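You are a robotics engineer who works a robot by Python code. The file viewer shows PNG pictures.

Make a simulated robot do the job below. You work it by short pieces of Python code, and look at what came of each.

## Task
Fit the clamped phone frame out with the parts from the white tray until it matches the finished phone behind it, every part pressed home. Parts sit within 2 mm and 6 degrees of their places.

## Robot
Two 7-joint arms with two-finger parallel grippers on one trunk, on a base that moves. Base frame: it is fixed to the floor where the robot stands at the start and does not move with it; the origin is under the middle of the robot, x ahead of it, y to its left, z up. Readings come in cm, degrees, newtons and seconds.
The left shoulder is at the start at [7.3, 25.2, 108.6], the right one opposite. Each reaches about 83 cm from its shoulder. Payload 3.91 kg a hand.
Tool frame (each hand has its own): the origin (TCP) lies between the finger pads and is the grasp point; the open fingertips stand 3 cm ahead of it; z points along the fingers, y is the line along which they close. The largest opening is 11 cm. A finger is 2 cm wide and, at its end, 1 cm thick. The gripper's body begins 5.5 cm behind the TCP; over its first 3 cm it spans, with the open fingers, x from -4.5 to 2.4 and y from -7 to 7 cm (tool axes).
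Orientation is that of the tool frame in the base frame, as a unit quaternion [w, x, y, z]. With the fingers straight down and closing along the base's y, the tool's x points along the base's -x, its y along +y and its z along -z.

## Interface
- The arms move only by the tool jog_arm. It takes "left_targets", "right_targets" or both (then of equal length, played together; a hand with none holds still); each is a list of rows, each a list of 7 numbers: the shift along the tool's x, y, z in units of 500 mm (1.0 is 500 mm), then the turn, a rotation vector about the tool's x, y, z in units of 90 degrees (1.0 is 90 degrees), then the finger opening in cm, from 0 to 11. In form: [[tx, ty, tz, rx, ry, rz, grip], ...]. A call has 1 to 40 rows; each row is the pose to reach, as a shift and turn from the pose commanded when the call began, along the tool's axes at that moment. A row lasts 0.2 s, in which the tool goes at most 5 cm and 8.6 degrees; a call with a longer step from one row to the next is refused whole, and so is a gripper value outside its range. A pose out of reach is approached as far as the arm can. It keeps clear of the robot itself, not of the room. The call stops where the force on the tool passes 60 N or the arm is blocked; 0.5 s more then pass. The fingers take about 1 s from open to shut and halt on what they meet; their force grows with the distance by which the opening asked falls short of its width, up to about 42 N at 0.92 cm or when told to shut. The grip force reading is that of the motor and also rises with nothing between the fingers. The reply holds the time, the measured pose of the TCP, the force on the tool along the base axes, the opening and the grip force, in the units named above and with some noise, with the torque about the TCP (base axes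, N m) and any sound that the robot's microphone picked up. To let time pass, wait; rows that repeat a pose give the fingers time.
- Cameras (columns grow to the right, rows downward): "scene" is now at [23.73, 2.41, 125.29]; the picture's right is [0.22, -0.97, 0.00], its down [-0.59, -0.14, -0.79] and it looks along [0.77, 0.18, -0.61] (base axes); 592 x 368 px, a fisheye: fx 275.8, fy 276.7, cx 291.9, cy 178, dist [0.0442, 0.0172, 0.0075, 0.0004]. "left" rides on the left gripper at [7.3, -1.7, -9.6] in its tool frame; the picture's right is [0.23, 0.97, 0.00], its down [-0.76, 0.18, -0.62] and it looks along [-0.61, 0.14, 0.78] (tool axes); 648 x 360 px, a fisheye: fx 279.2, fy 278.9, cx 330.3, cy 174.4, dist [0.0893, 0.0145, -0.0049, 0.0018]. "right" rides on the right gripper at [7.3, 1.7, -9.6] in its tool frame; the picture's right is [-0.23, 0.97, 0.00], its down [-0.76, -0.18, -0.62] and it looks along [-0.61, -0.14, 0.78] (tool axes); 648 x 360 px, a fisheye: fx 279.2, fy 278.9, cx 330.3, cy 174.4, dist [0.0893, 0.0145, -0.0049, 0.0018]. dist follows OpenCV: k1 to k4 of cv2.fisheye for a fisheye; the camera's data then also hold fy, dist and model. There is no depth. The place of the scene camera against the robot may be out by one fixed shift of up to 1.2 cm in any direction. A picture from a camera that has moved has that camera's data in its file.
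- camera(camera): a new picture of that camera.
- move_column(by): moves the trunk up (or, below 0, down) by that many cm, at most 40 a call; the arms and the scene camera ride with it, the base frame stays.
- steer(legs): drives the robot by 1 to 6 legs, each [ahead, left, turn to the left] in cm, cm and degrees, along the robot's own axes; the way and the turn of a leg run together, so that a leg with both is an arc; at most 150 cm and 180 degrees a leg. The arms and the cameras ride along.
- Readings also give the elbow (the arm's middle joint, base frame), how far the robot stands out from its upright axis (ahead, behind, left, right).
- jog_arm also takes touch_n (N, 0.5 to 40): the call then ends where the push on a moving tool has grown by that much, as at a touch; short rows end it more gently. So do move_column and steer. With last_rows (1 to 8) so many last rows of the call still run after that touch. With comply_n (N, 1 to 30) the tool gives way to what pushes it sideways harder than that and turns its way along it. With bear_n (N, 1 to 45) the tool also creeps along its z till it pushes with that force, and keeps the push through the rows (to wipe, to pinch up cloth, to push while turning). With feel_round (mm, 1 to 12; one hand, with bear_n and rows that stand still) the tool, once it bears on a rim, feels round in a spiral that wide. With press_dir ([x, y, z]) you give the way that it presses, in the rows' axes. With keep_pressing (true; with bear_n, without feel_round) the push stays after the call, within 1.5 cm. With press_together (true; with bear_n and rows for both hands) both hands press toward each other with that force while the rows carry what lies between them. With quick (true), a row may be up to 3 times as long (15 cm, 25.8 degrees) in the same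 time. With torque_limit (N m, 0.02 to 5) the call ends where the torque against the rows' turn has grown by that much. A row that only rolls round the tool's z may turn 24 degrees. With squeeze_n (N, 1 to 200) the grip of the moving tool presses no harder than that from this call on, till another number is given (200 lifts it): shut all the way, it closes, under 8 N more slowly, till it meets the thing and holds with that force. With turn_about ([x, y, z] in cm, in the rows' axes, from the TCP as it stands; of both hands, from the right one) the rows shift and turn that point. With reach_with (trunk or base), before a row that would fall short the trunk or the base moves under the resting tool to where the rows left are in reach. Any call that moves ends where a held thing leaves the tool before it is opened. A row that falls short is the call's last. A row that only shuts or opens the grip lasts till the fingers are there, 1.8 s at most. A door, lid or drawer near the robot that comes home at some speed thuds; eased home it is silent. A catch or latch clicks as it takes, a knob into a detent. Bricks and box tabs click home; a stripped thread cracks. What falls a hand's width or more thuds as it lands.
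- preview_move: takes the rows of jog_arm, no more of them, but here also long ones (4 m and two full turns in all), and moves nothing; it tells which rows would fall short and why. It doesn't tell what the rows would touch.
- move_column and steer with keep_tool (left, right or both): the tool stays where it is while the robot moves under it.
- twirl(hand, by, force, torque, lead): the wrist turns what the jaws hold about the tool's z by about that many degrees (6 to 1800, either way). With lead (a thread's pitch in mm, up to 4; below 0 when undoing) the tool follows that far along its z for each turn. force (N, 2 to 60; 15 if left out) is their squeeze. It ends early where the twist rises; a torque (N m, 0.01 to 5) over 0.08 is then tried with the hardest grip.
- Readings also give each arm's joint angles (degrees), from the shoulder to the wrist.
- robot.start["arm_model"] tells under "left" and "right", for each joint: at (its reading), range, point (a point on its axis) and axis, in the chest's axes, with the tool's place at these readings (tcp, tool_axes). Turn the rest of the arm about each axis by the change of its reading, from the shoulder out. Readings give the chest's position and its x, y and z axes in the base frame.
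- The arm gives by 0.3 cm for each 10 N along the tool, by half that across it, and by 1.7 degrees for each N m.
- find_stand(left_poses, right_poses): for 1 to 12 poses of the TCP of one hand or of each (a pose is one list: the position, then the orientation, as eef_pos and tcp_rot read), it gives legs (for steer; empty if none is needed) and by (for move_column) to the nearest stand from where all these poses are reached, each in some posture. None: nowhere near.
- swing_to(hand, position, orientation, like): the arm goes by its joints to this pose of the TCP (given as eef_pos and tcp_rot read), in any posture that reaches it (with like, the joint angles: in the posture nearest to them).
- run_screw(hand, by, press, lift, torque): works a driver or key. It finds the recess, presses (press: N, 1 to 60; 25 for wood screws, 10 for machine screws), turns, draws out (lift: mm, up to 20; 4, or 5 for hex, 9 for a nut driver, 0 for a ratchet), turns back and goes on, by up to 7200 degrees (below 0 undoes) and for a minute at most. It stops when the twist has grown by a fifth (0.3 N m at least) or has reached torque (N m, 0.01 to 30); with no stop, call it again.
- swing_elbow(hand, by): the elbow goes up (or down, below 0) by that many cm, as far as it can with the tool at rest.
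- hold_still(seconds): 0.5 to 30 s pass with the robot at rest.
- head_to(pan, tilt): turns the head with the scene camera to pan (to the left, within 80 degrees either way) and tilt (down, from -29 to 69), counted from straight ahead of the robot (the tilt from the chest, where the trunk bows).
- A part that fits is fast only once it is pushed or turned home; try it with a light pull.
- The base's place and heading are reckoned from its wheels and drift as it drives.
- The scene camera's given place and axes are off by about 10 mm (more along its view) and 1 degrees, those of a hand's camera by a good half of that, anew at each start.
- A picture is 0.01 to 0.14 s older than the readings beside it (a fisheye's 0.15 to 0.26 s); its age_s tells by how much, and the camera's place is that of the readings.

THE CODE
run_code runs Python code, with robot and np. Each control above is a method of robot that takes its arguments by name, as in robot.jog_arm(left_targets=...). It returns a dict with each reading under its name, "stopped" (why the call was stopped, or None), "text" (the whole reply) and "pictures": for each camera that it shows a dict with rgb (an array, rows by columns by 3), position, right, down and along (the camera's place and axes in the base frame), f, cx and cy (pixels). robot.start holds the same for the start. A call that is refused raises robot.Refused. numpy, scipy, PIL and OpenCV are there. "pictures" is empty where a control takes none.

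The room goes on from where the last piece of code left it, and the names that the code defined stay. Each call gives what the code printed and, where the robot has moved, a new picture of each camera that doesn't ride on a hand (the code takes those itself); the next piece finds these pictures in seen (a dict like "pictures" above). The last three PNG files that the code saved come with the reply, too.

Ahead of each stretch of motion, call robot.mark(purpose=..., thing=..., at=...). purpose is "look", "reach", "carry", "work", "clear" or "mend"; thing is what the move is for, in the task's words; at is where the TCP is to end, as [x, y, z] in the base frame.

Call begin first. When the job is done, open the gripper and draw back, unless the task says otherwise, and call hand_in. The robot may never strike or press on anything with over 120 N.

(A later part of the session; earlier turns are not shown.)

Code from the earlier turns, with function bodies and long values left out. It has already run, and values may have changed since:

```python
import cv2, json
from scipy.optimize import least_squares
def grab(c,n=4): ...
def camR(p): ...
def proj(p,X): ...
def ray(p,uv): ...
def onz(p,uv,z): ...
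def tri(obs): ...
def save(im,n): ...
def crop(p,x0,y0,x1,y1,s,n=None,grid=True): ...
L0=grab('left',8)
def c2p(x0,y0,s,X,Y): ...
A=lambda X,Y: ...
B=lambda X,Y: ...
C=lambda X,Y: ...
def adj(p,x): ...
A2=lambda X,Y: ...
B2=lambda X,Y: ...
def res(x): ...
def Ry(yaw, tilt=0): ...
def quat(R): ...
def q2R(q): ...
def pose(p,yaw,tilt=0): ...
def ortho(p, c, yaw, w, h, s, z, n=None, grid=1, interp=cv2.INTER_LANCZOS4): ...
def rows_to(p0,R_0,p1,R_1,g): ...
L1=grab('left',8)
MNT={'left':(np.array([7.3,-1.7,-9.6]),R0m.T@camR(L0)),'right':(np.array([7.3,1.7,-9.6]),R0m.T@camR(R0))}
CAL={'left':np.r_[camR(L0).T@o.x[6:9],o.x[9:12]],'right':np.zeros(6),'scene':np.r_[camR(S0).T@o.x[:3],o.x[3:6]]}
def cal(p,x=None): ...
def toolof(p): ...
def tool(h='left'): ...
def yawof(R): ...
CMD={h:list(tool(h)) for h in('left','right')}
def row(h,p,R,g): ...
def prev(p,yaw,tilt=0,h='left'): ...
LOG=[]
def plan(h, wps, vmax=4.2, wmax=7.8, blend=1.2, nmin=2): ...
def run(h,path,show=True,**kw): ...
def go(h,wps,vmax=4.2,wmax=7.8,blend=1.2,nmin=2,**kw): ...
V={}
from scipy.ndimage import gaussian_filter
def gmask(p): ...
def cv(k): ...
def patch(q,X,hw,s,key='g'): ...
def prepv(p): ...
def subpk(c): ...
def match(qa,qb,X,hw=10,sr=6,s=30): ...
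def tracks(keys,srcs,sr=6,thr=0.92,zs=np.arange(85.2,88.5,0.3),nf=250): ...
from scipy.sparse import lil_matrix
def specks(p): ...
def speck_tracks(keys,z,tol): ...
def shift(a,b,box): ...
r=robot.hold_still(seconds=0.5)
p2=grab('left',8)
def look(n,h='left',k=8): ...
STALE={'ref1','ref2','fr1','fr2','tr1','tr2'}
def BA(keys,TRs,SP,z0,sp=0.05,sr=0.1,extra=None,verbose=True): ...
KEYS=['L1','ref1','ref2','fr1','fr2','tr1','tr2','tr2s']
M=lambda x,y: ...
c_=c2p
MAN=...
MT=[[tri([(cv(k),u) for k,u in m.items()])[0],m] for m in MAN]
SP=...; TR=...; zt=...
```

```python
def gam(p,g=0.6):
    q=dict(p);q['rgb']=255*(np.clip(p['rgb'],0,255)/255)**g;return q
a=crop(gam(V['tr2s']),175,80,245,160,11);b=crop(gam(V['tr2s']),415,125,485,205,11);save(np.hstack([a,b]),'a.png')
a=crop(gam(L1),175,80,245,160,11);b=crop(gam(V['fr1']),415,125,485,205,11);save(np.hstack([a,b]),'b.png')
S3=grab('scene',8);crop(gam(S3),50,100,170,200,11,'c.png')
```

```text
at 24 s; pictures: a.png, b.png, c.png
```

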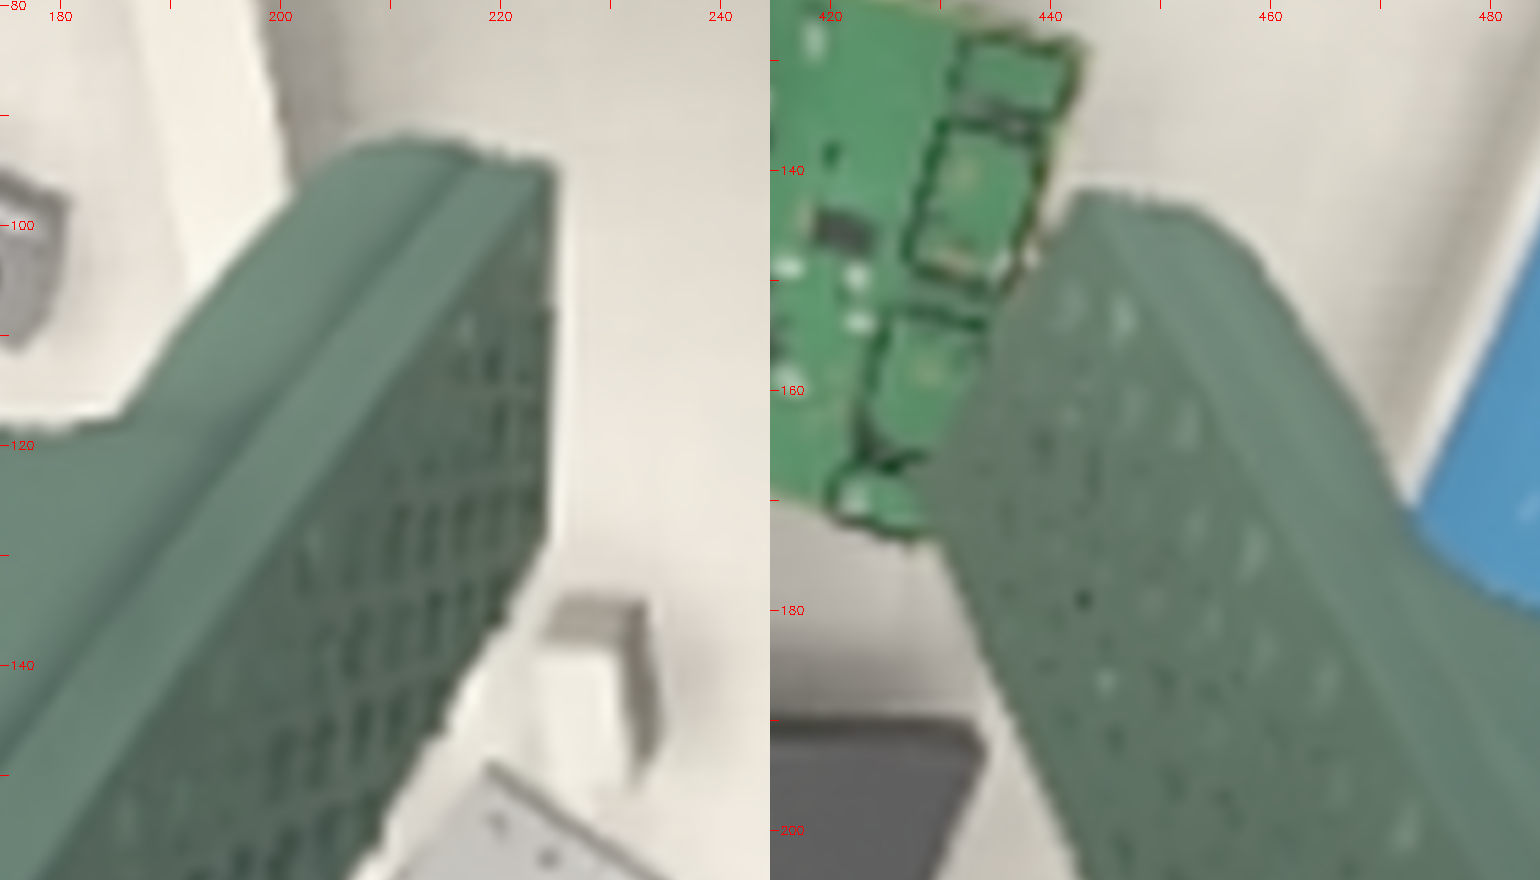

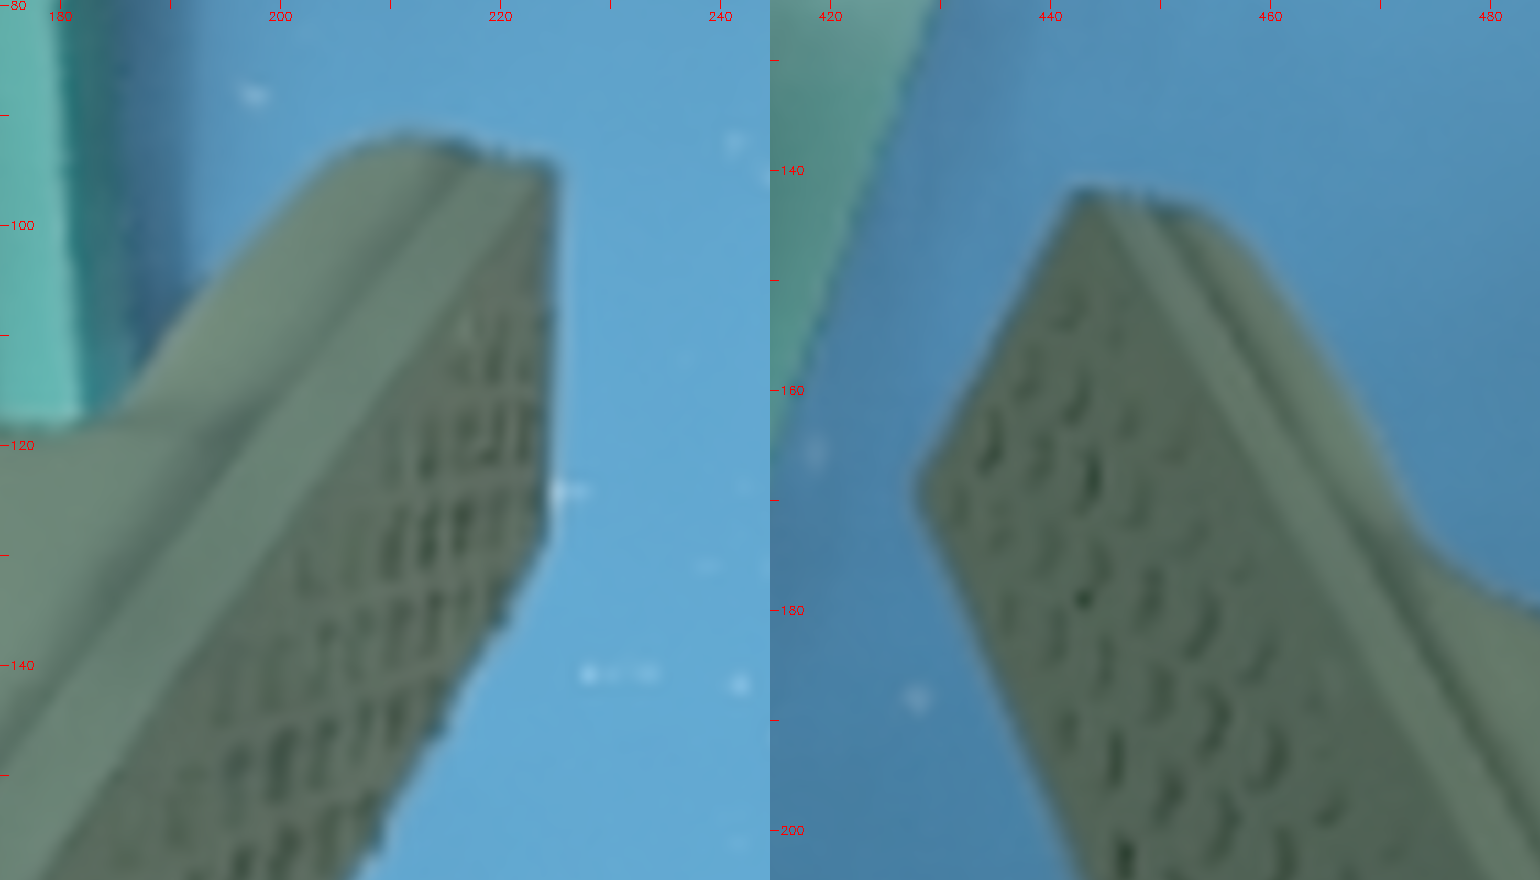

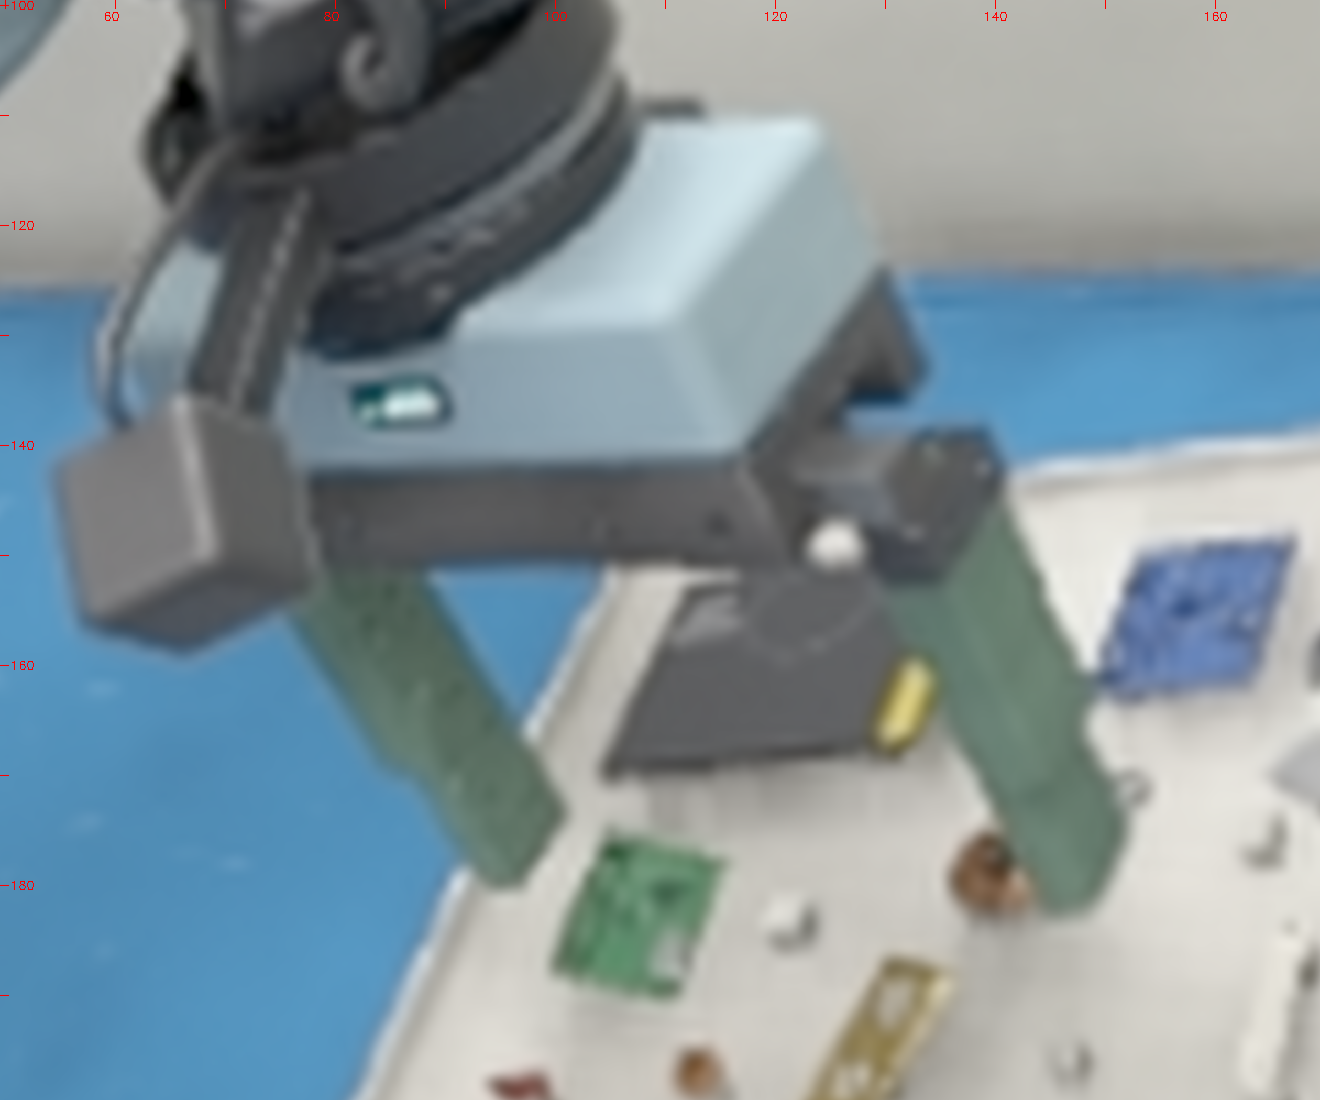

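```python
FP=[((1,-5.5),c2p(175,80,11,557,160)),((-1,-5.5),c2p(175,80,11,549,543)),((1,5.5),c2p(415,125,11,308,186)),((-1,5.5),c2p(415,125,11,144,488))]
def toolcam(x=None):
    t,Rm=MNT['left'];p=dict(L0);p['position']=t.copy();p['right'],p['down'],p['along']=Rm.T;return cal(p,x)
def fing(x,wx=1.0):
    q=toolcam(x);return np.concatenate([(proj(q,[a*wx,b*11.01/11,3])-u)/0.4 for (a,b),u in FP])
o2=least_squares(lambda y:np.r_[fing(y[:6],y[6]),y[:3]/0.6,y[3:6]/0.01],np.r_[CAL['left'],1]);print(o2.x[:3].round(3),np.degrees(o2.x[3:6]).round(2),o2.x[6],o2.fun.round(1))
WX=o2.x[6]
CAL['left']=o2.x[:6].copy()
MAN[3]={'fr1':c_(270,0,8,1006,93),'fr2':M(339,111)}
MAN+=[{'fr2':M(367,240),'ref2':M(1505,146)},
 {'tr1':c_(440,35,7,478,664),'tr2':c_(240,20,6,526,466),'L1':c_(250,0,5,921,366)},
 {'tr1':c_(440,35,7,642,412),'tr2':c_(240,20,6,672,191),'L1':c_(250,0,5,982,247)},
 {'tr1':c_(440,35,7,638,1027),'tr2':c_(240,20,6,968,862)},
 {'tr1':c_(240,55,7,896,503),'tr2':c_(70,0,7,745,740),'L1':c_(250,0,5,492,383)},
 {'tr1':c_(240,55,7,1051,1114),'tr2':M(569,473),'L1':c_(250,0,5,600,684)},
 {'tr1':c_(240,55,7,1104,1305),'tr2':c_(240,20,6,106,1252),'L1':c_(250,0,5,641,794)},
 {'tr1':c_(240,55,7,251,832),'tr2':c_(70,0,7,339,1084),'L1':c_(250,0,5,233,549)},
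]
for k in KEYS: V[k]['dx']=np.zeros(6)
V['tr2']['dx']=np.r_[0.26,-0.33,-0.05,0,0,0]
MT=[[tri([(cv(k),u) for k,u in m.items()])[0],m] for m in MAN]
SP=speck_tracks(KEYS,85.5,0.45)
TRk=[t for t in TR if set(t[1])<={'tr2','tr2s'} or not({'tr1','L1'}&set(t[1]))]
for t in TRk: t[0]=tri([(cv(k),u) for k,u in t[1].items()])[0] if len(set(t[1])-{'tr2s'})>1 else onz(cv('tr2s'),t[1]['tr2s'],86.5)
TRk=[t for t in TRk if len(set(t[1])-{'tr2s'})>1]+[t for t in TRk if len(set(t[1])-{'tr2s'})==1][::8]
ex=lambda x:fing(x,WX)
zt=BA(KEYS,MT+TRk,SP,85.5,extra=ex)
for X,m in MT: print(X.round(2),[(proj(cv(k),X)-u).round(1).tolist() for k,u in m.items()])
```

```text
[-0.267 -0.001  0.873] [-0.09  0.03 -0.26] 0.9431562416391979 [ 0.4  0.6 -0.4 -0.5  0.1 -0.7 -0.2  0.6 -0.4 -0.   1.5 -0.2  0.1 -0.4]
cal [-0.362  0.033  0.88 ] [ 0.07  0.35 -0.08] zt 84.904 sd [0.035 0.034 0.027] [0.135 0.125 0.091] 0.088 39
L1 27 med 0.18 bad 4 [-0.033  0.02  -0.042] [0.03 0.03 0.  ]
ref1 212 med 0.07 bad 10 [-0.197 -0.006  0.024] [-0.14 -0.03 -1.12]
ref2 209 med 0.06 bad 3 [0.106 0.31  0.199] [-0.12  0.12  0.11]
fr1 126 med 0.13 bad 12 [ 0.18   0.003 -0.126] [-0.01  0.02 -0.06]
fr2 69 med 0.12 bad 8 [ 0.237 -0.304 -0.028] [0.2  0.21 1.06]
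tr1 13 med 0.26 bad 4 [ 0.015 -0.618 -0.098] [-0.04  0.04 -0.14]
tr2 67 med 0.07 bad 7 [ 0.254 -0.351 -0.002] [-0.09 -0.07 -0.15]
tr2s 56 med 0.08 bad 1 [ 0.016 -0.022  0.05 ] [-0.05 -0.02 -0.05]
[80.12  6.16 87.19] [[-0.1, -0.2], [0.0, 0.1], [0.2, 0.1], [-0.2, 0.2], [0.1, -0.0]]
[78.65  8.99 87.16] [[-0.0, -0.1], [0.1, 0.0], [-0.1, -0.2], [0.0, 0.1]]
[95.72 14.22 87.16] [[-0.0, -0.0], [0.0, 0.0]]
[74.02 -7.43 87.31] [[0.3, -0.1], [0.2, 0.2]]
[63.03  6.23 87.16] [[0.7, 0.3], [-0.1, 0.0], [-0.6, -0.0], [-0.0, 0.0]]
[65.52  8.24 87.14] [[-0.0, 0.1], [-0.0, -0.0], [-0.3, 0.1], [0.2, -0.1]]
[ 11912.22  -1529.96 -29743.56] [[-106.7, -18.8], [105.3, -0.0], [-87.2, 14.1]]
[82.14 42.8  52.38] [[-0.0, -0.0], [132.4, 12.4]]
[ 28053.02  -4818.79 -70266.63] [[-173.4, -27.4], [45.9, -0.0], [-125.9, 11.2]]
[76.53 -5.46 87.25] [[-0.2, -0.0], [-0.2, 0.1]]
[62.62 36.75 86.28] [[0.0, -0.0], [0.0, 0.1], [-0.1, -0.1]]
[59.85 36.   85.65] [[0.1, -0.6], [0.0, 0.1], [-0.3, 0.3]]
[62.94 44.37 85.22] [[0.0, -0.0], [-0.0, 0.0]]
[  9792.13  17696.04 -42737.53] [[-0.0, -20.8], [191.5, 0.0], [25.6, 25.7]]
[73.55 37.23 85.85] [[0.0, -0.1], [0.0, 0.2], [-0.1, -0.1]]
[75.18 40.32 86.13] [[-0.0, 0.3], [0.0, -0.4], [0.0, 0.0]]
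[76.15 27.82 86.37] [[-0.1, -0.1], [0.0, 0.1], [0.2, -0.0]]
at 24 s; pictures: none, as the robot has not moved
```

```python
from scipy.optimize._numdiff import approx_derivative,group_columns
from scipy.sparse import diags
from scipy.sparse.linalg import spsolve
def BA(keys,TRs,SP,z0,sp=0.05,sr=0.1,extra=None,verbose=True,its=14):
    nv=len(keys);nt=len(TRs);ns=len(SP);ALL=TRs+SP
    x0=np.r_[CAL['left'],z0,np.concatenate([V[k]['dx'] for k in keys]),np.array([t[0] for t in TRs]).ravel(),np.array([t[0][:2] for t in SP]).ravel()]
    ob={k:([i for i,t in enumerate(ALL) if k in t[1]],np.array([t[1][k] for t in ALL if k in t[1]]).reshape(-1,2)) for k in keys}
    o1=7+6*nv;o2=o1+3*nt;no=2*sum(len(ob[k][0]) for k in keys)
    sig={k:(np.r_[[0.35]*3,np.radians([0.3,0.3,1.0])] if k in STALE else np.r_[[sp]*3,[np.radians(sr)]*3]) for k in keys}
    def un(x):
        CAL['left']=x[:6]
        for i,k in enumerate(keys): V[k]['dx']=x[7+6*i:13+6*i]
        return np.vstack([x[o1:o2].reshape(-1,3),np.c_[x[o2:].reshape(-1,2),np.full(ns,x[6])]])
    def f(x):
        X=un(x);r=[((proj(cv(k),X[ob[k][0]])-ob[k][1])/0.25).ravel() for k in keys]
        r.append(x[:3]/0.6);r.append(x[3:6]/0.012)
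        for k in keys: r.append(V[k]['dx']/sig[k])
        r.append((X[:nt,2]-86.5)/3)
        if extra: r.append(extra(x[:6]))
        return np.concatenate(r)
    m=len(f(x0));S=lil_matrix((m,len(x0)));j=0
    for i,k in enumerate(keys):
        for t in ob[k][0]:
            S[j:j+2,:7]=1;S[j:j+2,7+6*i:13+6*i]=1
            if t<nt:S[j:j+2,o1+3*t:o1+3*t+3]=1
            else:S[j:j+2,o2+2*(t-nt):o2+2*(t-nt)+2]=1
            j+=2
    for i in range(6):S[j+i,i]=1
    j+=6
    for i in range(6*nv):S[j+i,7+i]=1
    j+=6*nv
    for i in range(nt):S[j+i,o1+3*i+2]=1
    j+=nt
    if j<m: S[j:,:6]=1
    S=S.tocsr();gc=group_columns(S);x=x0.copy()
    for it in range(its):
        r=f(x);c=max(1.5,20*0.55**it);w=np.ones(m);e2=(r[:no].reshape(-1,2)**2).sum(1);w[:no]=np.repeat(1/(1+e2/c**2),2)
        J=approx_derivative(f,x,method='2-point',abs_step=1e-6,sparsity=(S,gc));JW=J.T@diags(w);H=(JW@J).tocsc()+1e-6*diags(np.ones(len(x)))
        x=x-spsolve(H,JW@r)
    X=un(x.copy())
    for t,Xi in zip(ALL,X): t[0]=Xi
    if verbose:
        E=np.zeros((len(x),7));E[:7]=np.eye(7);sd=np.sqrt(np.diag(spsolve(H,E)[:7]))
        print('cal',x[:3].round(3),np.degrees(x[3:6]).round(2),'zt',x[6].round(3),'sd',sd[:3].round(3),np.degrees(sd[3:6]).round(3),sd[6].round(3))
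        for k in keys:
            e=np.linalg.norm(proj(cv(k),X[ob[k][0]])-ob[k][1],axis=1)
            print(k,len(e),'med',np.median(e).round(2),'bad',(e>0.8).sum(),V[k]['dx'][:3].round(3),np.degrees(V[k]['dx'][3:]).round(2))
    return x[6]
MT=[[tri([(cv(k),u) for k,u in m.items()])[0],m] for m in MAN]
TRk=[t for t in TRk if abs(t[0][2]-86)<3]
SP=speck_tracks(KEYS,zt,0.3)
zt=BA(KEYS,MT+TRk,SP,zt,extra=ex)
for i in range(2):
    SP=speck_tracks(KEYS,zt,0.2);TR=tracks(KEYS,['ref1','ref2','fr1','fr2','tr1','tr2s'],sr=3,thr=0.9,zs=np.arange(84.8,88,0.15),nf=300)
    TR=[t for t in TR if len(set(t[1])-{'tr2'})>1];print(len(SP),len(TR))
    zt=BA(KEYS,TR+MT,SP,zt,extra=ex)
for X,m in MT: print(X.round(2),[(proj(cv(k),X)-u).round(1).tolist() for k,u in m.items()])
```

```text
cal [-0.415 -0.029  0.89 ] [-0.18  0.55 -0.13] zt 84.853 sd [0.032 0.025 0.027] [0.094 0.114 0.089] 0.079
L1 37 med 0.11 bad 0 [-0.022  0.    -0.017] [-0.    0.04  0.01]
ref1 215 med 0.06 bad 1 [-0.04  -0.039 -0.018] [ 0.05 -0.05 -1.22]
ref2 214 med 0.06 bad 1 [0.256 0.286 0.134] [0.05 0.08 0.02]
fr1 128 med 0.12 bad 7 [ 0.282 -0.062 -0.164] [ 0.08 -0.1  -0.14]
fr2 69 med 0.09 bad 1 [ 0.31  -0.292 -0.06 ] [0.17 0.28 0.89]
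tr1 22 med 0.12 bad 1 [ 0.059 -0.621 -0.093] [-0.07  0.07 -0.04]
tr2 65 med 0.07 bad 2 [ 0.237 -0.303 -0.051] [-0.04 -0.08 -0.12]
tr2s 56 med 0.07 bad 1 [-0.001  0.021  0.004] [ 0.01 -0.03 -0.03]
46 450
cal [-0.424 -0.026  0.888] [-0.17  0.58 -0.12] zt 84.888 sd [0.03  0.023 0.027] [0.086 0.107 0.087] 0.073
L1 229 med 0.15 bad 0 [-0.013  0.006 -0.02 ] [0.   0.06 0.  ]
ref1 233 med 0.06 bad 1 [-0.097 -0.026 -0.001] [ 0.09 -0.07 -1.25]
ref2 221 med 0.05 bad 1 [0.193 0.322 0.158] [0.05 0.04 0.01]
fr1 146 med 0.09 bad 0 [ 0.201 -0.025 -0.118] [ 0.05 -0.22 -0.16]
fr2 69 med 0.08 bad 1 [ 0.226 -0.243 -0.052] [0.17 0.16 0.74]
tr1 206 med 0.1 bad 5 [ 0.035 -0.625 -0.082] [-0.01  0.04 -0.04]
tr2 146 med 0.09 bad 4 [ 0.244 -0.323 -0.038] [-0.01 -0.09 -0.1 ]
tr2s 164 med 0.09 bad 1 [-0.003  0.012  0.021] [ 0.03 -0.04 -0.02]
46 457
cal [-0.417 -0.019  0.888] [-0.14  0.56 -0.12] zt 84.889 sd [0.03  0.024 0.027] [0.087 0.108 0.088] 0.073
L1 225 med 0.17 bad 2 [-0.015  0.019 -0.014] [-0.02  0.07 -0.  ]
ref1 233 med 0.06 bad 1 [-0.081 -0.011 -0.008] [ 0.05 -0.01 -1.18]
ref2 215 med 0.05 bad 1 [0.211 0.331 0.154] [0.02 0.09 0.08]
fr1 153 med 0.11 bad 1 [ 0.222 -0.041 -0.115] [ 0.04 -0.16 -0.09]
fr2 68 med 0.08 bad 1 [ 0.24  -0.283 -0.047] [0.2  0.18 0.83]
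tr1 187 med 0.11 bad 7 [ 0.03  -0.63  -0.069] [-0.04  0.05 -0.03]
tr2 146 med 0.09 bad 5 [ 0.244 -0.338 -0.045] [ 0.   -0.1  -0.11]
tr2s 167 med 0.08 bad 4 [-0.002  0.001  0.015] [ 0.03 -0.04 -0.02]
[80.21  6.21 87.12] [[-0.1, -0.2], [0.1, 0.1], [0.0, -0.0], [0.1, 0.1], [0.0, -0.1]]
[78.74  9.04 87.11] [[-0.0, -0.1], [0.3, 0.1], [-0.2, -0.1], [0.0, 0.0]]
[95.82 14.31 87.1 ] [[0.0, 0.0], [-0.0, -0.0]]
[74.09 -7.45 87.17] [[0.2, -0.1], [0.2, 0.2]]
[63.07  6.24 87.15] [[0.4, 0.5], [-0.1, 0.0], [-0.6, -0.2], [0.1, 0.0]]
[65.57  8.26 87.13] [[-0.2, 0.2], [0.0, -0.1], [-0.2, -0.1], [0.4, -0.2]]
[67.83 26.75 86.47] [[-0.0, -0.1], [-0.0, 0.1], [0.1, 0.0]]
[70.23 28.72 86.45] [[0.0, -0.0], [-0.0, 0.0]]
[65.53 29.52 86.44] [[0.1, -0.1], [0.0, -0.0], [-0.2, 0.2]]
[76.61 -5.47 87.13] [[-0.1, -0.0], [-0.1, 0.1]]
[62.6  36.78 86.3 ] [[-0.1, 0.2], [0.0, -0.0], [-0.1, -0.3]]
[59.85 36.02 85.68] [[0.0, 0.0], [0.0, -0.1], [-0.3, 0.2]]
[62.89 44.35 85.31] [[-0.0, 0.1], [0.0, -0.1]]
[69.48 30.   85.89] [[0.0, 0.1], [-0.0, -0.3], [-0.1, 0.3]]
[73.56 37.33 85.83] [[-0.0, -0.2], [-0.0, 0.4], [0.0, -0.1]]
[75.18 40.43 86.13] [[-0.1, 0.2], [-0.0, -0.2], [0.2, 0.0]]
[76.26 27.91 86.24] [[-0.0, -0.3], [-0.0, 0.2], [0.1, 0.0]]
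at 24 s; pictures: none, as the robot has not moved
```

```python
class Fr:
    def __init__(s,o,ang): s.o=np.array(o[:2],float);s.ang=ang
    @property
    def M(s): a=np.radians(s.ang);return np.array([[np.cos(a),-np.sin(a)],[np.sin(a),np.cos(a)]])
    def w(s,a,b,z):
        a,b,z=np.broadcast_arrays(a,b,z);xy=s.o+np.stack([a,b],-1)@s.M.T;return np.concatenate([xy,z[...,None]],-1)
    def l(s,X):
        X=np.asarray(X,float);return np.concatenate([(X[...,:2]-s.o)@s.M,X[...,2:]],-1)
def setframes():
    t1,b1,b2,t2=MT[3][0],MT[4][0],MT[5][0],MT[9][0];d=(t1+t2-b1-b2)
    F=Fr((t1+t2+b1+b2)/4,np.degrees(np.arctan2(d[1],d[0])))
    d=MT[2][0]-MT[0][0];G=Fr((MT[1][0]+MT[2][0])/2,np.degrees(np.arctan2(d[1],d[0])))
    return F,G
FF,RF=setframes();TF=Fr((66.2,34.7),-50);print(FF.o,FF.ang,RF.o,RF.ang)
def oimg(q,F,box,z,s,key='rgb',interp=cv2.INTER_LANCZOS4):
    a0,a1,b0,b1=box;a=a0+(np.arange(int(round((a1-a0)*s)))+.5)/s;b=b1-(np.arange(int(round((b1-b0)*s)))+.5)/s
    aa,bb=np.meshgrid(a,b);uv=proj(q,F.w(aa,bb,z(aa,bb) if callable(z) else z)).astype(np.float32)
    return cv2.remap(q[key].astype(np.float32),uv[...,0],uv[...,1],interp)
def oview(k,F,box,z,s,g=1.0,step=1,lines=False,rects=(),label=None):
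    q=cv(k);im=np.clip(oimg(q,F,box,z,s),0,255);im=(255*(im/255)**g).astype(np.uint8).copy();a0,a1,b0,b1=box
    H,W=im.shape[:2]
    for a in np.arange(np.ceil(a0/step*2)*step/2,a1,step/2):
        X=int((a-a0)*s);maj=abs(a/step-round(a/step))<1e-6
        cv2.line(im,(X,0),(X,10 if maj else 5),(255,0,0),1);cv2.line(im,(X,H),(X,H-(10 if maj else 5)),(255,0,0),1)
        if maj: cv2.putText(im,f'{a:g}',(X-8,22),0,0.42,(255,0,0),1)
    for b in np.arange(np.ceil(b0/step*2)*step/2,b1,step/2):
        Y=int((b1-b)*s);maj=abs(b/step-round(b/step))<1e-6
        cv2.line(im,(0,Y),(10 if maj else 5,Y),(255,0,0),1);cv2.line(im,(W,Y),(W-(10 if maj else 5),Y),(255,0,0),1)
        if maj: cv2.putText(im,f'{b:g}',(12,Y+4),0,0.42,(255,0,0),1)
    for rc in rects:
        pts=rc if isinstance(rc,np.ndarray) else rectpts(*rc)
        if pts.shape[1]==3:  # points at their own height (frame coords)
            d=F.w(*pts.T)-q['position'];pts=F.l(q['position']+d*((z-q['position'][2])/d[:,2])[:,None])[:,:2]
        P_=np.c_[(pts[:,0]-a0)*s-.5,(b1-pts[:,1])*s-.5]
        cv2.polylines(im,[(P_*16).round().astype(np.int32)],True,(255,0,255),1,cv2.LINE_AA,4)
    if label or isinstance(k,str): cv2.putText(im,label or f'{k} z={z:.2f}',(40,H-14),0,0.45,(255,255,0),1)
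    return im
def rectpts(a,b,w,h,ang=0,z=None):
    t=np.radians(ang);M_=np.array([[np.cos(t),-np.sin(t)],[np.sin(t),np.cos(t)]])
    P_=np.array([[-w,-h],[w,-h],[w,h],[-w,h]])/2@M_.T+[a,b]
    return P_ if z is None else np.c_[P_,np.full(4,z)]
def tl(F,obs):
    X,e=tri([(cv(k),u) for k,u in obs.items()]);return F.l(X).round(3),np.abs(e).max()
print('frame tracks');
for F in(FF,RF):
    L=np.array([F.l(t[0]) for t in TR]);L=L[(abs(L[:,0])<8.2)&(abs(L[:,1])<3.9)];print(np.sort(L[:,2]).round(2).tolist())
box=(-9.5,9.5,-4.3,4.3)
save(np.vstack([oview('fr1',FF,box,86.8,80),oview('fr2',FF,box,86.8,80)]),'a.png')
save(np.vstack([oview('ref1',RF,box,87.3,80),oview('ref2',RF,box,87.3,80)]),'b.png')
```

```text
[69.83487368  0.39207627] -51.18603902403689 [87.27972511 11.67521854] 27.425565603386833
frame tracks
[84.51, 85.61, 85.78, 86.37, 86.57, 86.64, 86.66, 86.83, 86.9, 86.93, 86.94, 86.94, 86.95, 86.95, 86.95, 86.96, 86.96, 86.96, 86.96, 86.97, 86.97, 86.97, 86.98, 86.98, 86.99, 86.99, 86.99, 86.99, 87.0, 87.0, 87.01, 87.01, 87.01, 87.01, 87.01, 87.01, 87.01, 87.02, 87.02, 87.02, 87.02, 87.02, 87.02, 87.02, 87.02, 87.02, 87.02, 87.02, 87.02, 87.02, 87.02, 87.02, 87.03, 87.04, 87.04, 87.04, 87.04, 87.04, 87.05, 87.05, 87.05, 87.06, 87.06, 87.08, 87.51, 87.65]
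[85.27, 86.18, 86.7, 86.97, 86.98, 87.04, 87.06, 87.06, 87.06, 87.06, 87.06, 87.07, 87.07, 87.07, 87.08, 87.1, 87.11, 87.11, 87.12, 87.13, 87.14, 87.16, 87.21, 87.26, 87.27, 87.27, 87.27, 87.28, 87.29, 87.29, 87.29, 87.29, 87.29, 87.3, 87.3, 87.3, 87.3, 87.3, 87.3, 87.3, 87.3, 87.3, 87.3, 87.3, 87.31, 87.31, 87.31, 87.31, 87.32, 87.32, 87.32, 87.32, 87.32, 87.32, 87.33, 87.33, 87.33, 87.34, 87.35, 87.35, 87.35, 87.35, 87.36, 87.36, 87.37, 87.37, 87.37, 87.38, 87.38, 87.38, 87.38, 87.38, 87.38, 87.38, 87.38, 87.38, 87.38, 87.39, 87.39, 87.39, 87.39, 87.39, 87.39, 87.39, 87.39, 87.4, 87.4, 87.4, 87.4, 87.4, 87.4, 87.4, 87.4, 87.4, 87.4, 87.4, 87.4, 87.4, 87.41, 87.41, 87.42, 87.42, 87.43, 87.43, 87.43, 87.43, 87.43, 87.43, 87.43, 87.43, 87.44, 87.44, 87.44, 87.44, 87.45, 87.45, 87.46, 87.46, 87.46, 87.47, 87.47, 87.47, 87.48, 87.48, 87.48, 87.49, 87.49, 87.49, 87.49, 87.49, 87.5, 87.51, 87.51, 87.51, 87.52, 87.52, 87.52, 87.52, 87.52, 87.52, 87.52, 87.52, 87.52, 87.52, 87.52, 87.52, 87.52, 87.52, 87.53, 87.53, 87.53, 87.53, 87.53, 87.53, 87.54, 87.54, 87.55, 87.55, 87.58, 87.64]
at 24 s; pictures: a.png, b.png
```

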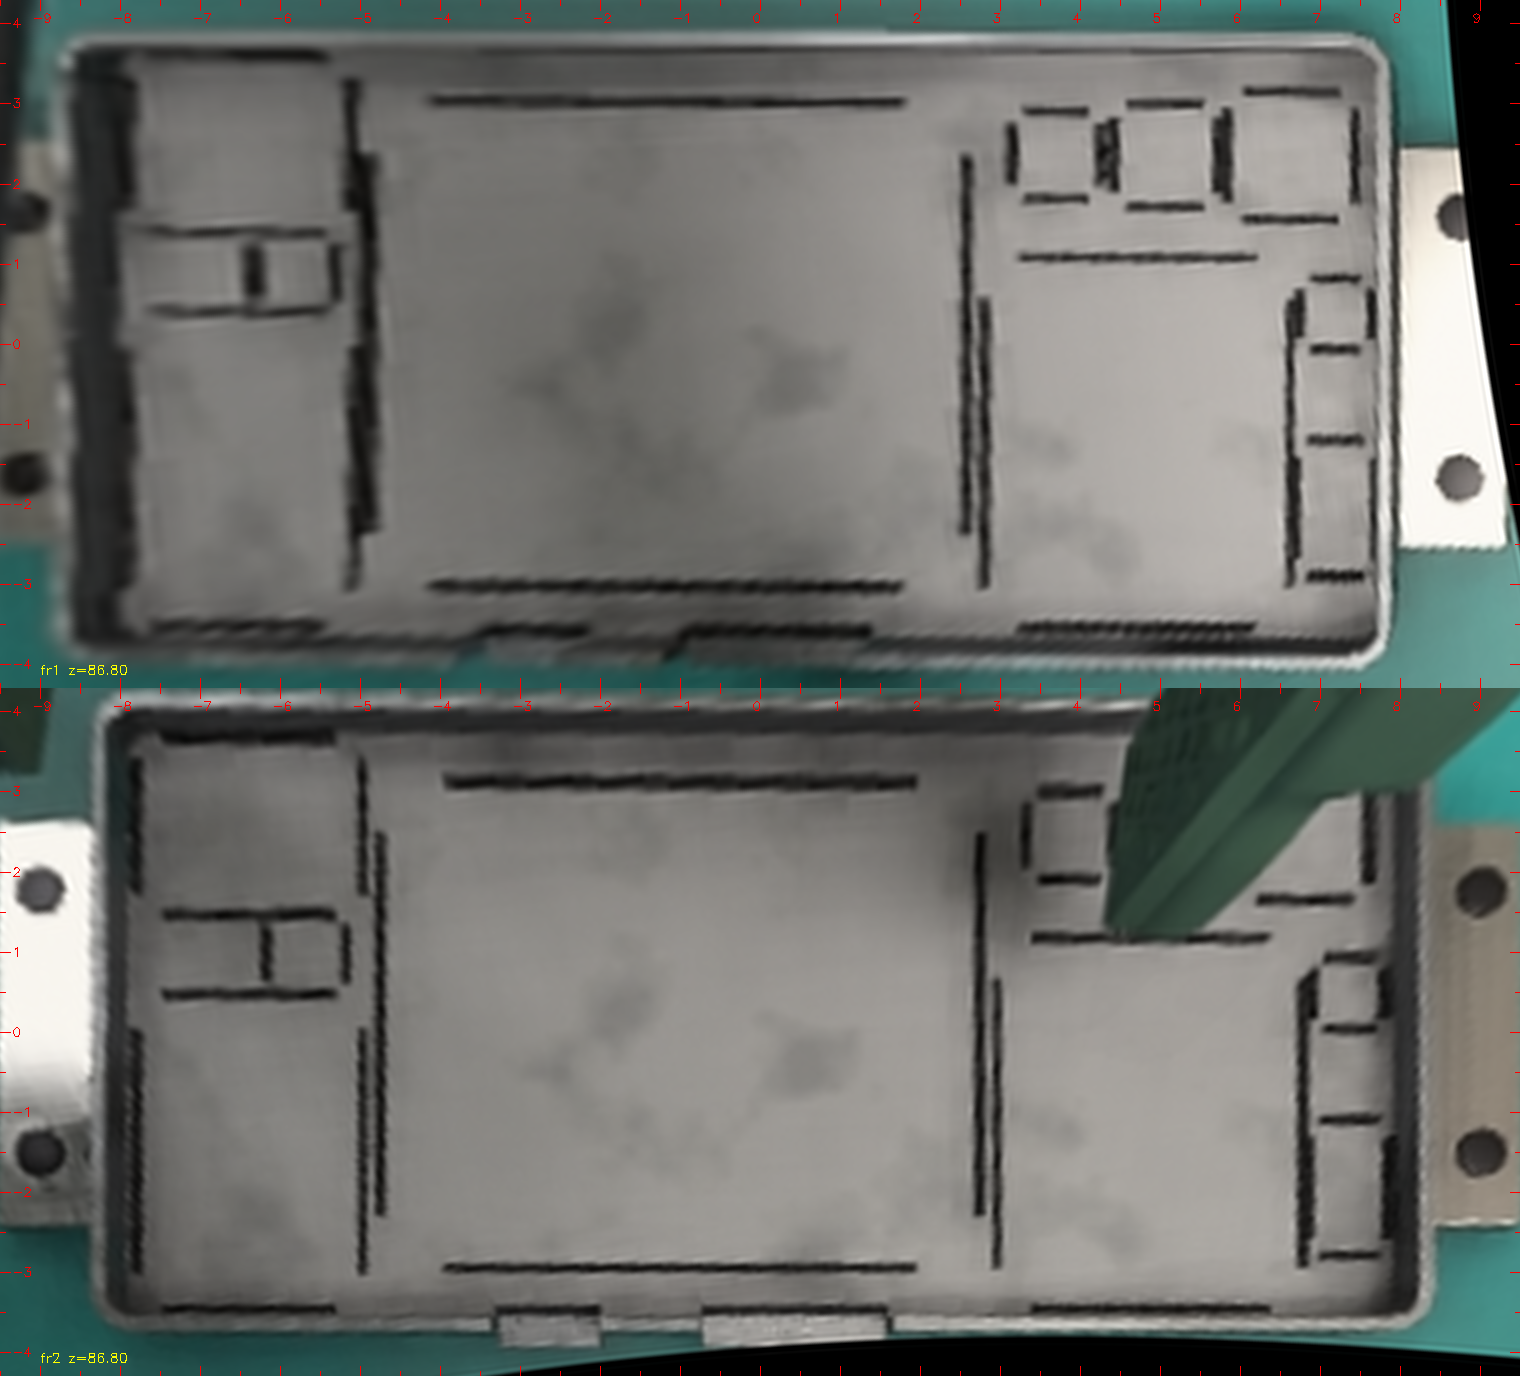

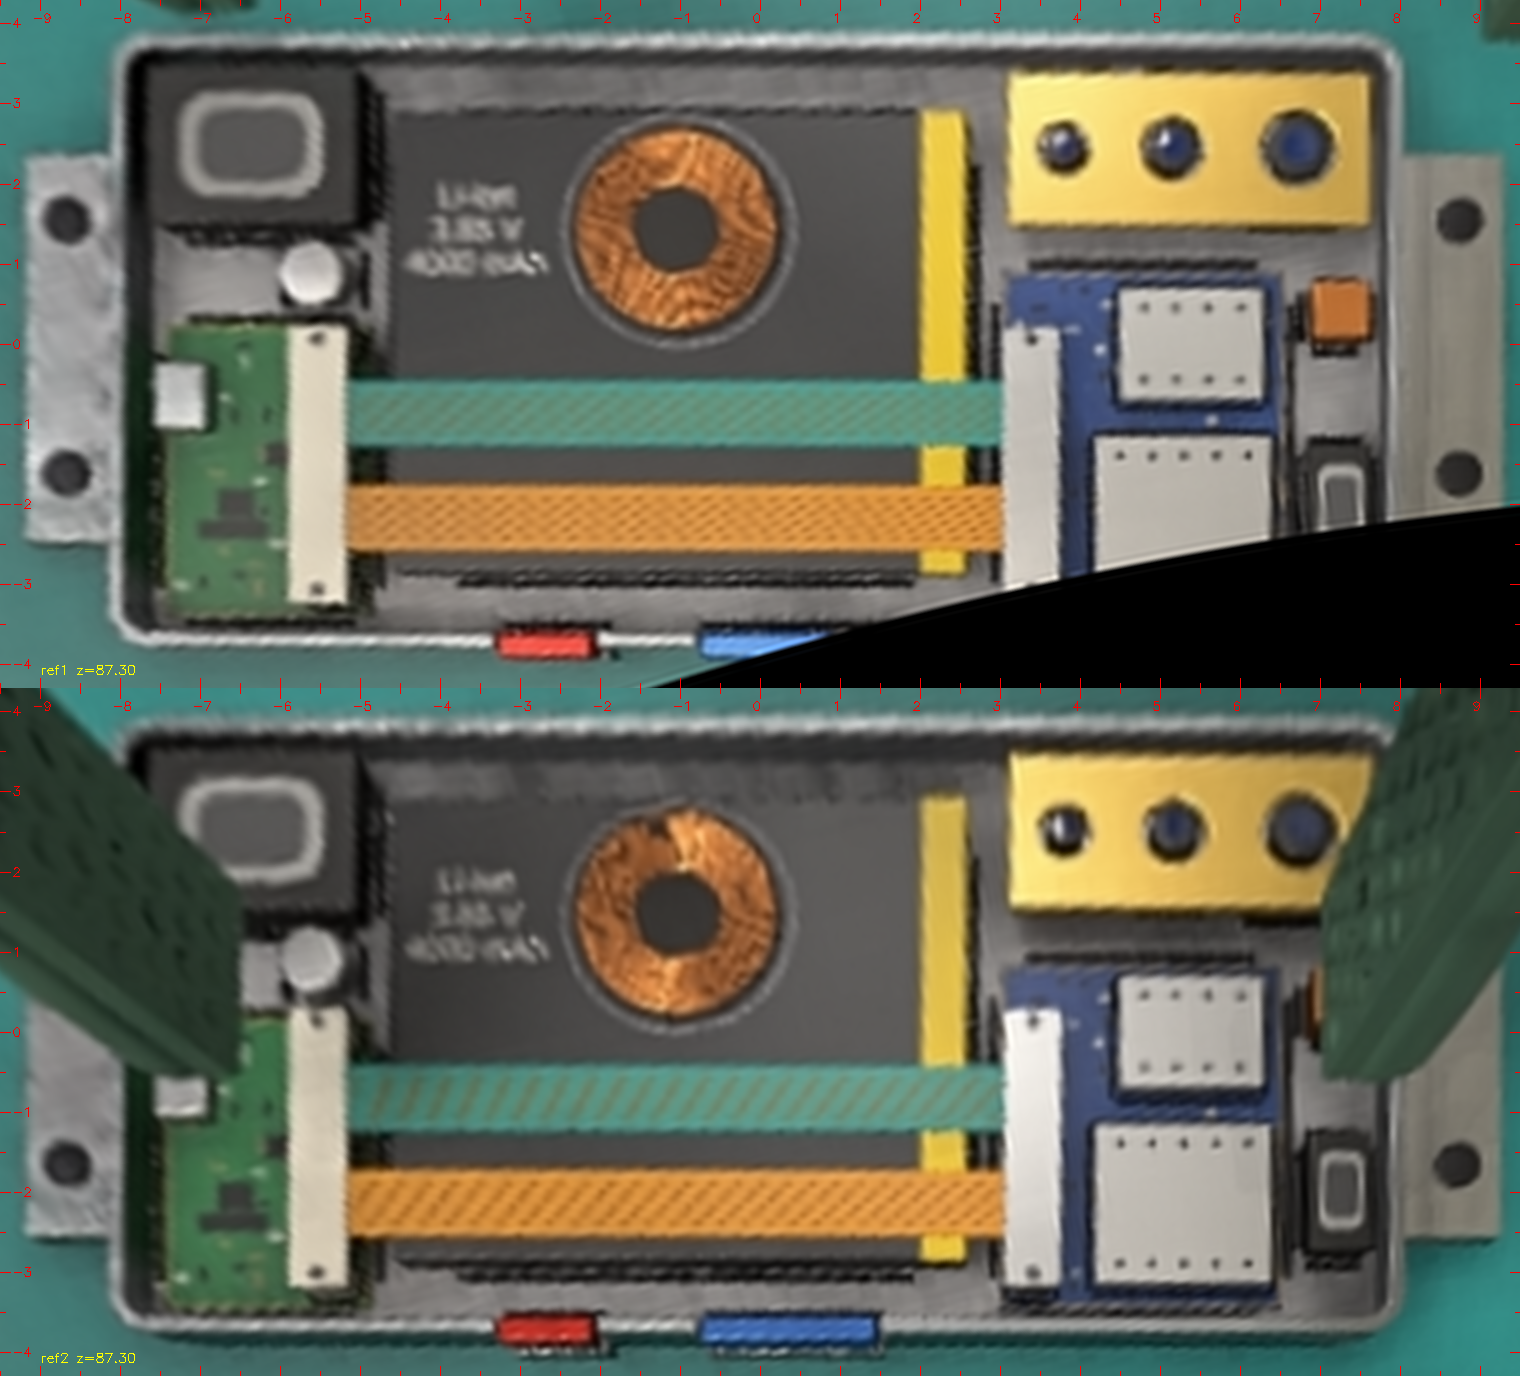

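```python
def sweep(F,box,keys,zr,s=30,dz=0.02,pr=True):
    Q=[cv(k) for k in keys];zs=np.arange(zr[0],zr[1],dz);out={}
    ims=[[oimg(q,F,box,z,s,interp=cv2.INTER_LINEAR).mean(2) for q in Q] for z in zs]
    def hp(a): a=gaussian_filter(a,1.0);a=a-gaussian_filter(a,5);a=a-a.mean();return a/(np.linalg.norm(a)+1e-9)
    ims=[[hp(a) for a in l] for l in ims]
    for i in range(len(Q)):
        for j in range(i+1,len(Q)):
            c=np.array([(l[i]*l[j]).sum() for l in ims]);m=c.argmax();out[keys[i]+'/'+keys[j]]=(round(zs[m],2),round(float(c[m]),2))
    return out
K=['ref1','ref2','fr1']
for n,box in dict(battext=(-4.4,-2.6,0.8,2.1),batyellow=(1.7,2.5,0,2.7),coil=(-1.8,-0.3,0.7,2.1),speaker=(-7.4,-5.4,1.8,3.2),motor=(-6.1,-5.1,0.45,1.35),green=(-7.3,-6.1,-3.2,-1.3),usb=(-7.6,-6.8,-1.15,-0.1),cream=(-5.8,-5.25,-3.2,-2.8),cream2=(-5.8,-5.25,-0.1,0.22),teal=(-3,1,-1.4,-0.3),orange=(-3,1,-2.7,-1.6),silver=(3.15,3.7,-0.15,0.22),blue=(3.85,4.4,-0.3,0.7),shS=(4.6,6.2,-0.6,0.6),shB=(4.35,6.3,-1.6,-1.2),ear=(6.95,7.6,-2.3,-1.35),gold=(3.3,5.7,1.35,1.7),lens=(3.3,7.2,1.9,3.0),red=(-3.4,-1.9,-4,-3.5),blueb=(-0.9,0,-4,-3.5),wall=(-4,2,3.6,4.0),wall2=(-6.5,-3.6,-3.9,-3.55)).items():
    print(n,sweep(RF,box,K,(86.8,88)))
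K=['fr1','fr2','ref2']
for n,box in dict(floor=(-3,1.5,-2,1.2),rib=(3.0,4.2,1.6,3.1),ribs=(6.5,7.6,-1.5,1),ribs2=(-6.6,-5.1,0.2,1.6),wall=(-4,2,3.55,4.0),jig=(8.3,9.2,-2.1,-1.1)).items():
    print(n,sweep(FF,box,K,(86.6,88)))
save(np.hstack([oview('fr1',FF,(2.2,8.4,-4.3,4.1),87.02,125),oview('fr2',FF,(2.2,8.4,-4.3,4.1),87.02,125)]),'a.png')
save(np.hstack([oview('fr2',FF,(-8.4,2.2,-4.3,4.1),87.02,125)]),'b.png')
```

```text
battext {'ref1/ref2': (np.float64(87.4), 0.96), 'ref1/fr1': (np.float64(87.4), 0.94), 'ref2/fr1': (np.float64(87.4), 0.94)}
batyellow {'ref1/ref2': (np.float64(87.4), 0.99), 'ref1/fr1': (np.float64(87.38), 0.96), 'ref2/fr1': (np.float64(87.38), 0.96)}
coil {'ref1/ref2': (np.float64(87.42), 0.79), 'ref1/fr1': (np.float64(87.46), 0.47), 'ref2/fr1': (np.float64(87.46), 0.43)}
speaker {'ref1/ref2': (np.float64(87.44), 0.84), 'ref1/fr1': (np.float64(87.4), 0.78), 'ref2/fr1': (np.float64(87.42), 0.59)}
motor {'ref1/ref2': (np.float64(87.32), 0.94), 'ref1/fr1': (np.float64(87.3), 0.8), 'ref2/fr1': (np.float64(87.28), 0.71)}
green {'ref1/ref2': (np.float64(87.1), 0.97), 'ref1/fr1': (np.float64(87.06), 0.98), 'ref2/fr1': (np.float64(87.06), 0.98)}
usb {'ref1/ref2': (np.float64(87.32), 0.66), 'ref1/fr1': (np.float64(87.32), 0.89), 'ref2/fr1': (np.float64(87.3), 0.59)}
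cream {'ref1/ref2': (np.float64(87.56), 0.98), 'ref1/fr1': (np.float64(87.52), 0.97), 'ref2/fr1': (np.float64(87.54), 0.95)}
cream2 {'ref1/ref2': (np.float64(86.8), 0.95), 'ref1/fr1': (np.float64(87.54), 0.95), 'ref2/fr1': (np.float64(87.52), 0.85)}
teal {'ref1/ref2': (np.float64(87.44), 0.97), 'ref1/fr1': (np.float64(87.46), 0.98), 'ref2/fr1': (np.float64(87.46), 0.96)}
orange {'ref1/ref2': (np.float64(87.44), 0.96), 'ref1/fr1': (np.float64(87.44), 0.97), 'ref2/fr1': (np.float64(87.44), 0.96)}
silver {'ref1/ref2': (np.float64(87.52), 0.97), 'ref1/fr1': (np.float64(87.54), 0.85), 'ref2/fr1': (np.float64(87.54), 0.88)}
blue {'ref1/ref2': (np.float64(87.04), 0.98), 'ref1/fr1': (np.float64(87.1), 0.41), 'ref2/fr1': (np.float64(87.12), 0.55)}
shS {'ref1/ref2': (np.float64(87.32), 0.97), 'ref1/fr1': (np.float64(87.32), 0.22), 'ref2/fr1': (np.float64(86.98), 0.28)}
shB {'ref1/ref2': (np.float64(87.28), 0.96), 'ref1/fr1': (np.float64(87.24), 0.22), 'ref2/fr1': (np.float64(87.26), 0.21)}
ear {'ref1/ref2': (np.float64(87.38), 0.97), 'ref1/fr1': (np.float64(86.8), 0.0), 'ref2/fr1': (np.float64(86.8), 0.0)}
gold {'ref1/ref2': (np.float64(87.5), 0.99), 'ref1/fr1': (np.float64(87.44), 0.99), 'ref2/fr1': (np.float64(87.36), 0.98)}
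lens {'ref1/ref2': (np.float64(87.5), 0.9), 'ref1/fr1': (np.float64(87.54), 0.49), 'ref2/fr1': (np.float64(87.54), 0.5)}
red {'ref1/ref2': (np.float64(87.38), 0.85), 'ref1/fr1': (np.float64(88.0), 0.75), 'ref2/fr1': (np.float64(87.44), 0.51)}
blueb {'ref1/ref2': (np.float64(87.4), 0.85), 'ref1/fr1': (np.float64(88.0), 0.79), 'ref2/fr1': (np.float64(87.44), 0.57)}
wall {'ref1/ref2': (np.float64(87.66), 0.92), 'ref1/fr1': (np.float64(87.64), 0.77), 'ref2/fr1': (np.float64(86.86), 0.9)}
wall2 {'ref1/ref2': (np.float64(87.46), 0.89), 'ref1/fr1': (np.float64(87.52), 0.76), 'ref2/fr1': (np.float64(87.52), 0.92)}
floor {'fr1/fr2': (np.float64(86.96), 0.87), 'fr1/ref2': (np.float64(86.96), 0.84), 'fr2/ref2': (np.float64(86.94), 0.83)}
rib {'fr1/fr2': (np.float64(87.02), 0.91), 'fr1/ref2': (np.float64(87.0), 0.84), 'fr2/ref2': (np.float64(87.0), 0.86)}
ribs {'fr1/fr2': (np.float64(87.02), 0.96), 'fr1/ref2': (np.float64(87.0), 0.88), 'fr2/ref2': (np.float64(87.0), 0.86)}
ribs2 {'fr1/fr2': (np.float64(86.98), 0.87), 'fr1/ref2': (np.float64(87.02), 0.82), 'fr2/ref2': (np.float64(87.0), 0.76)}
wall {'fr1/fr2': (np.float64(87.4), 0.78), 'fr1/ref2': (np.float64(87.48), 0.87), 'fr2/ref2': (np.float64(86.86), 0.84)}
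jig {'fr1/fr2': (np.float64(87.16), 0.94), 'fr1/ref2': (np.float64(87.02), 0.46), 'fr2/ref2': (np.float64(87.0), 0.46)}
at 24 s; pictures: a.png, b.png
```

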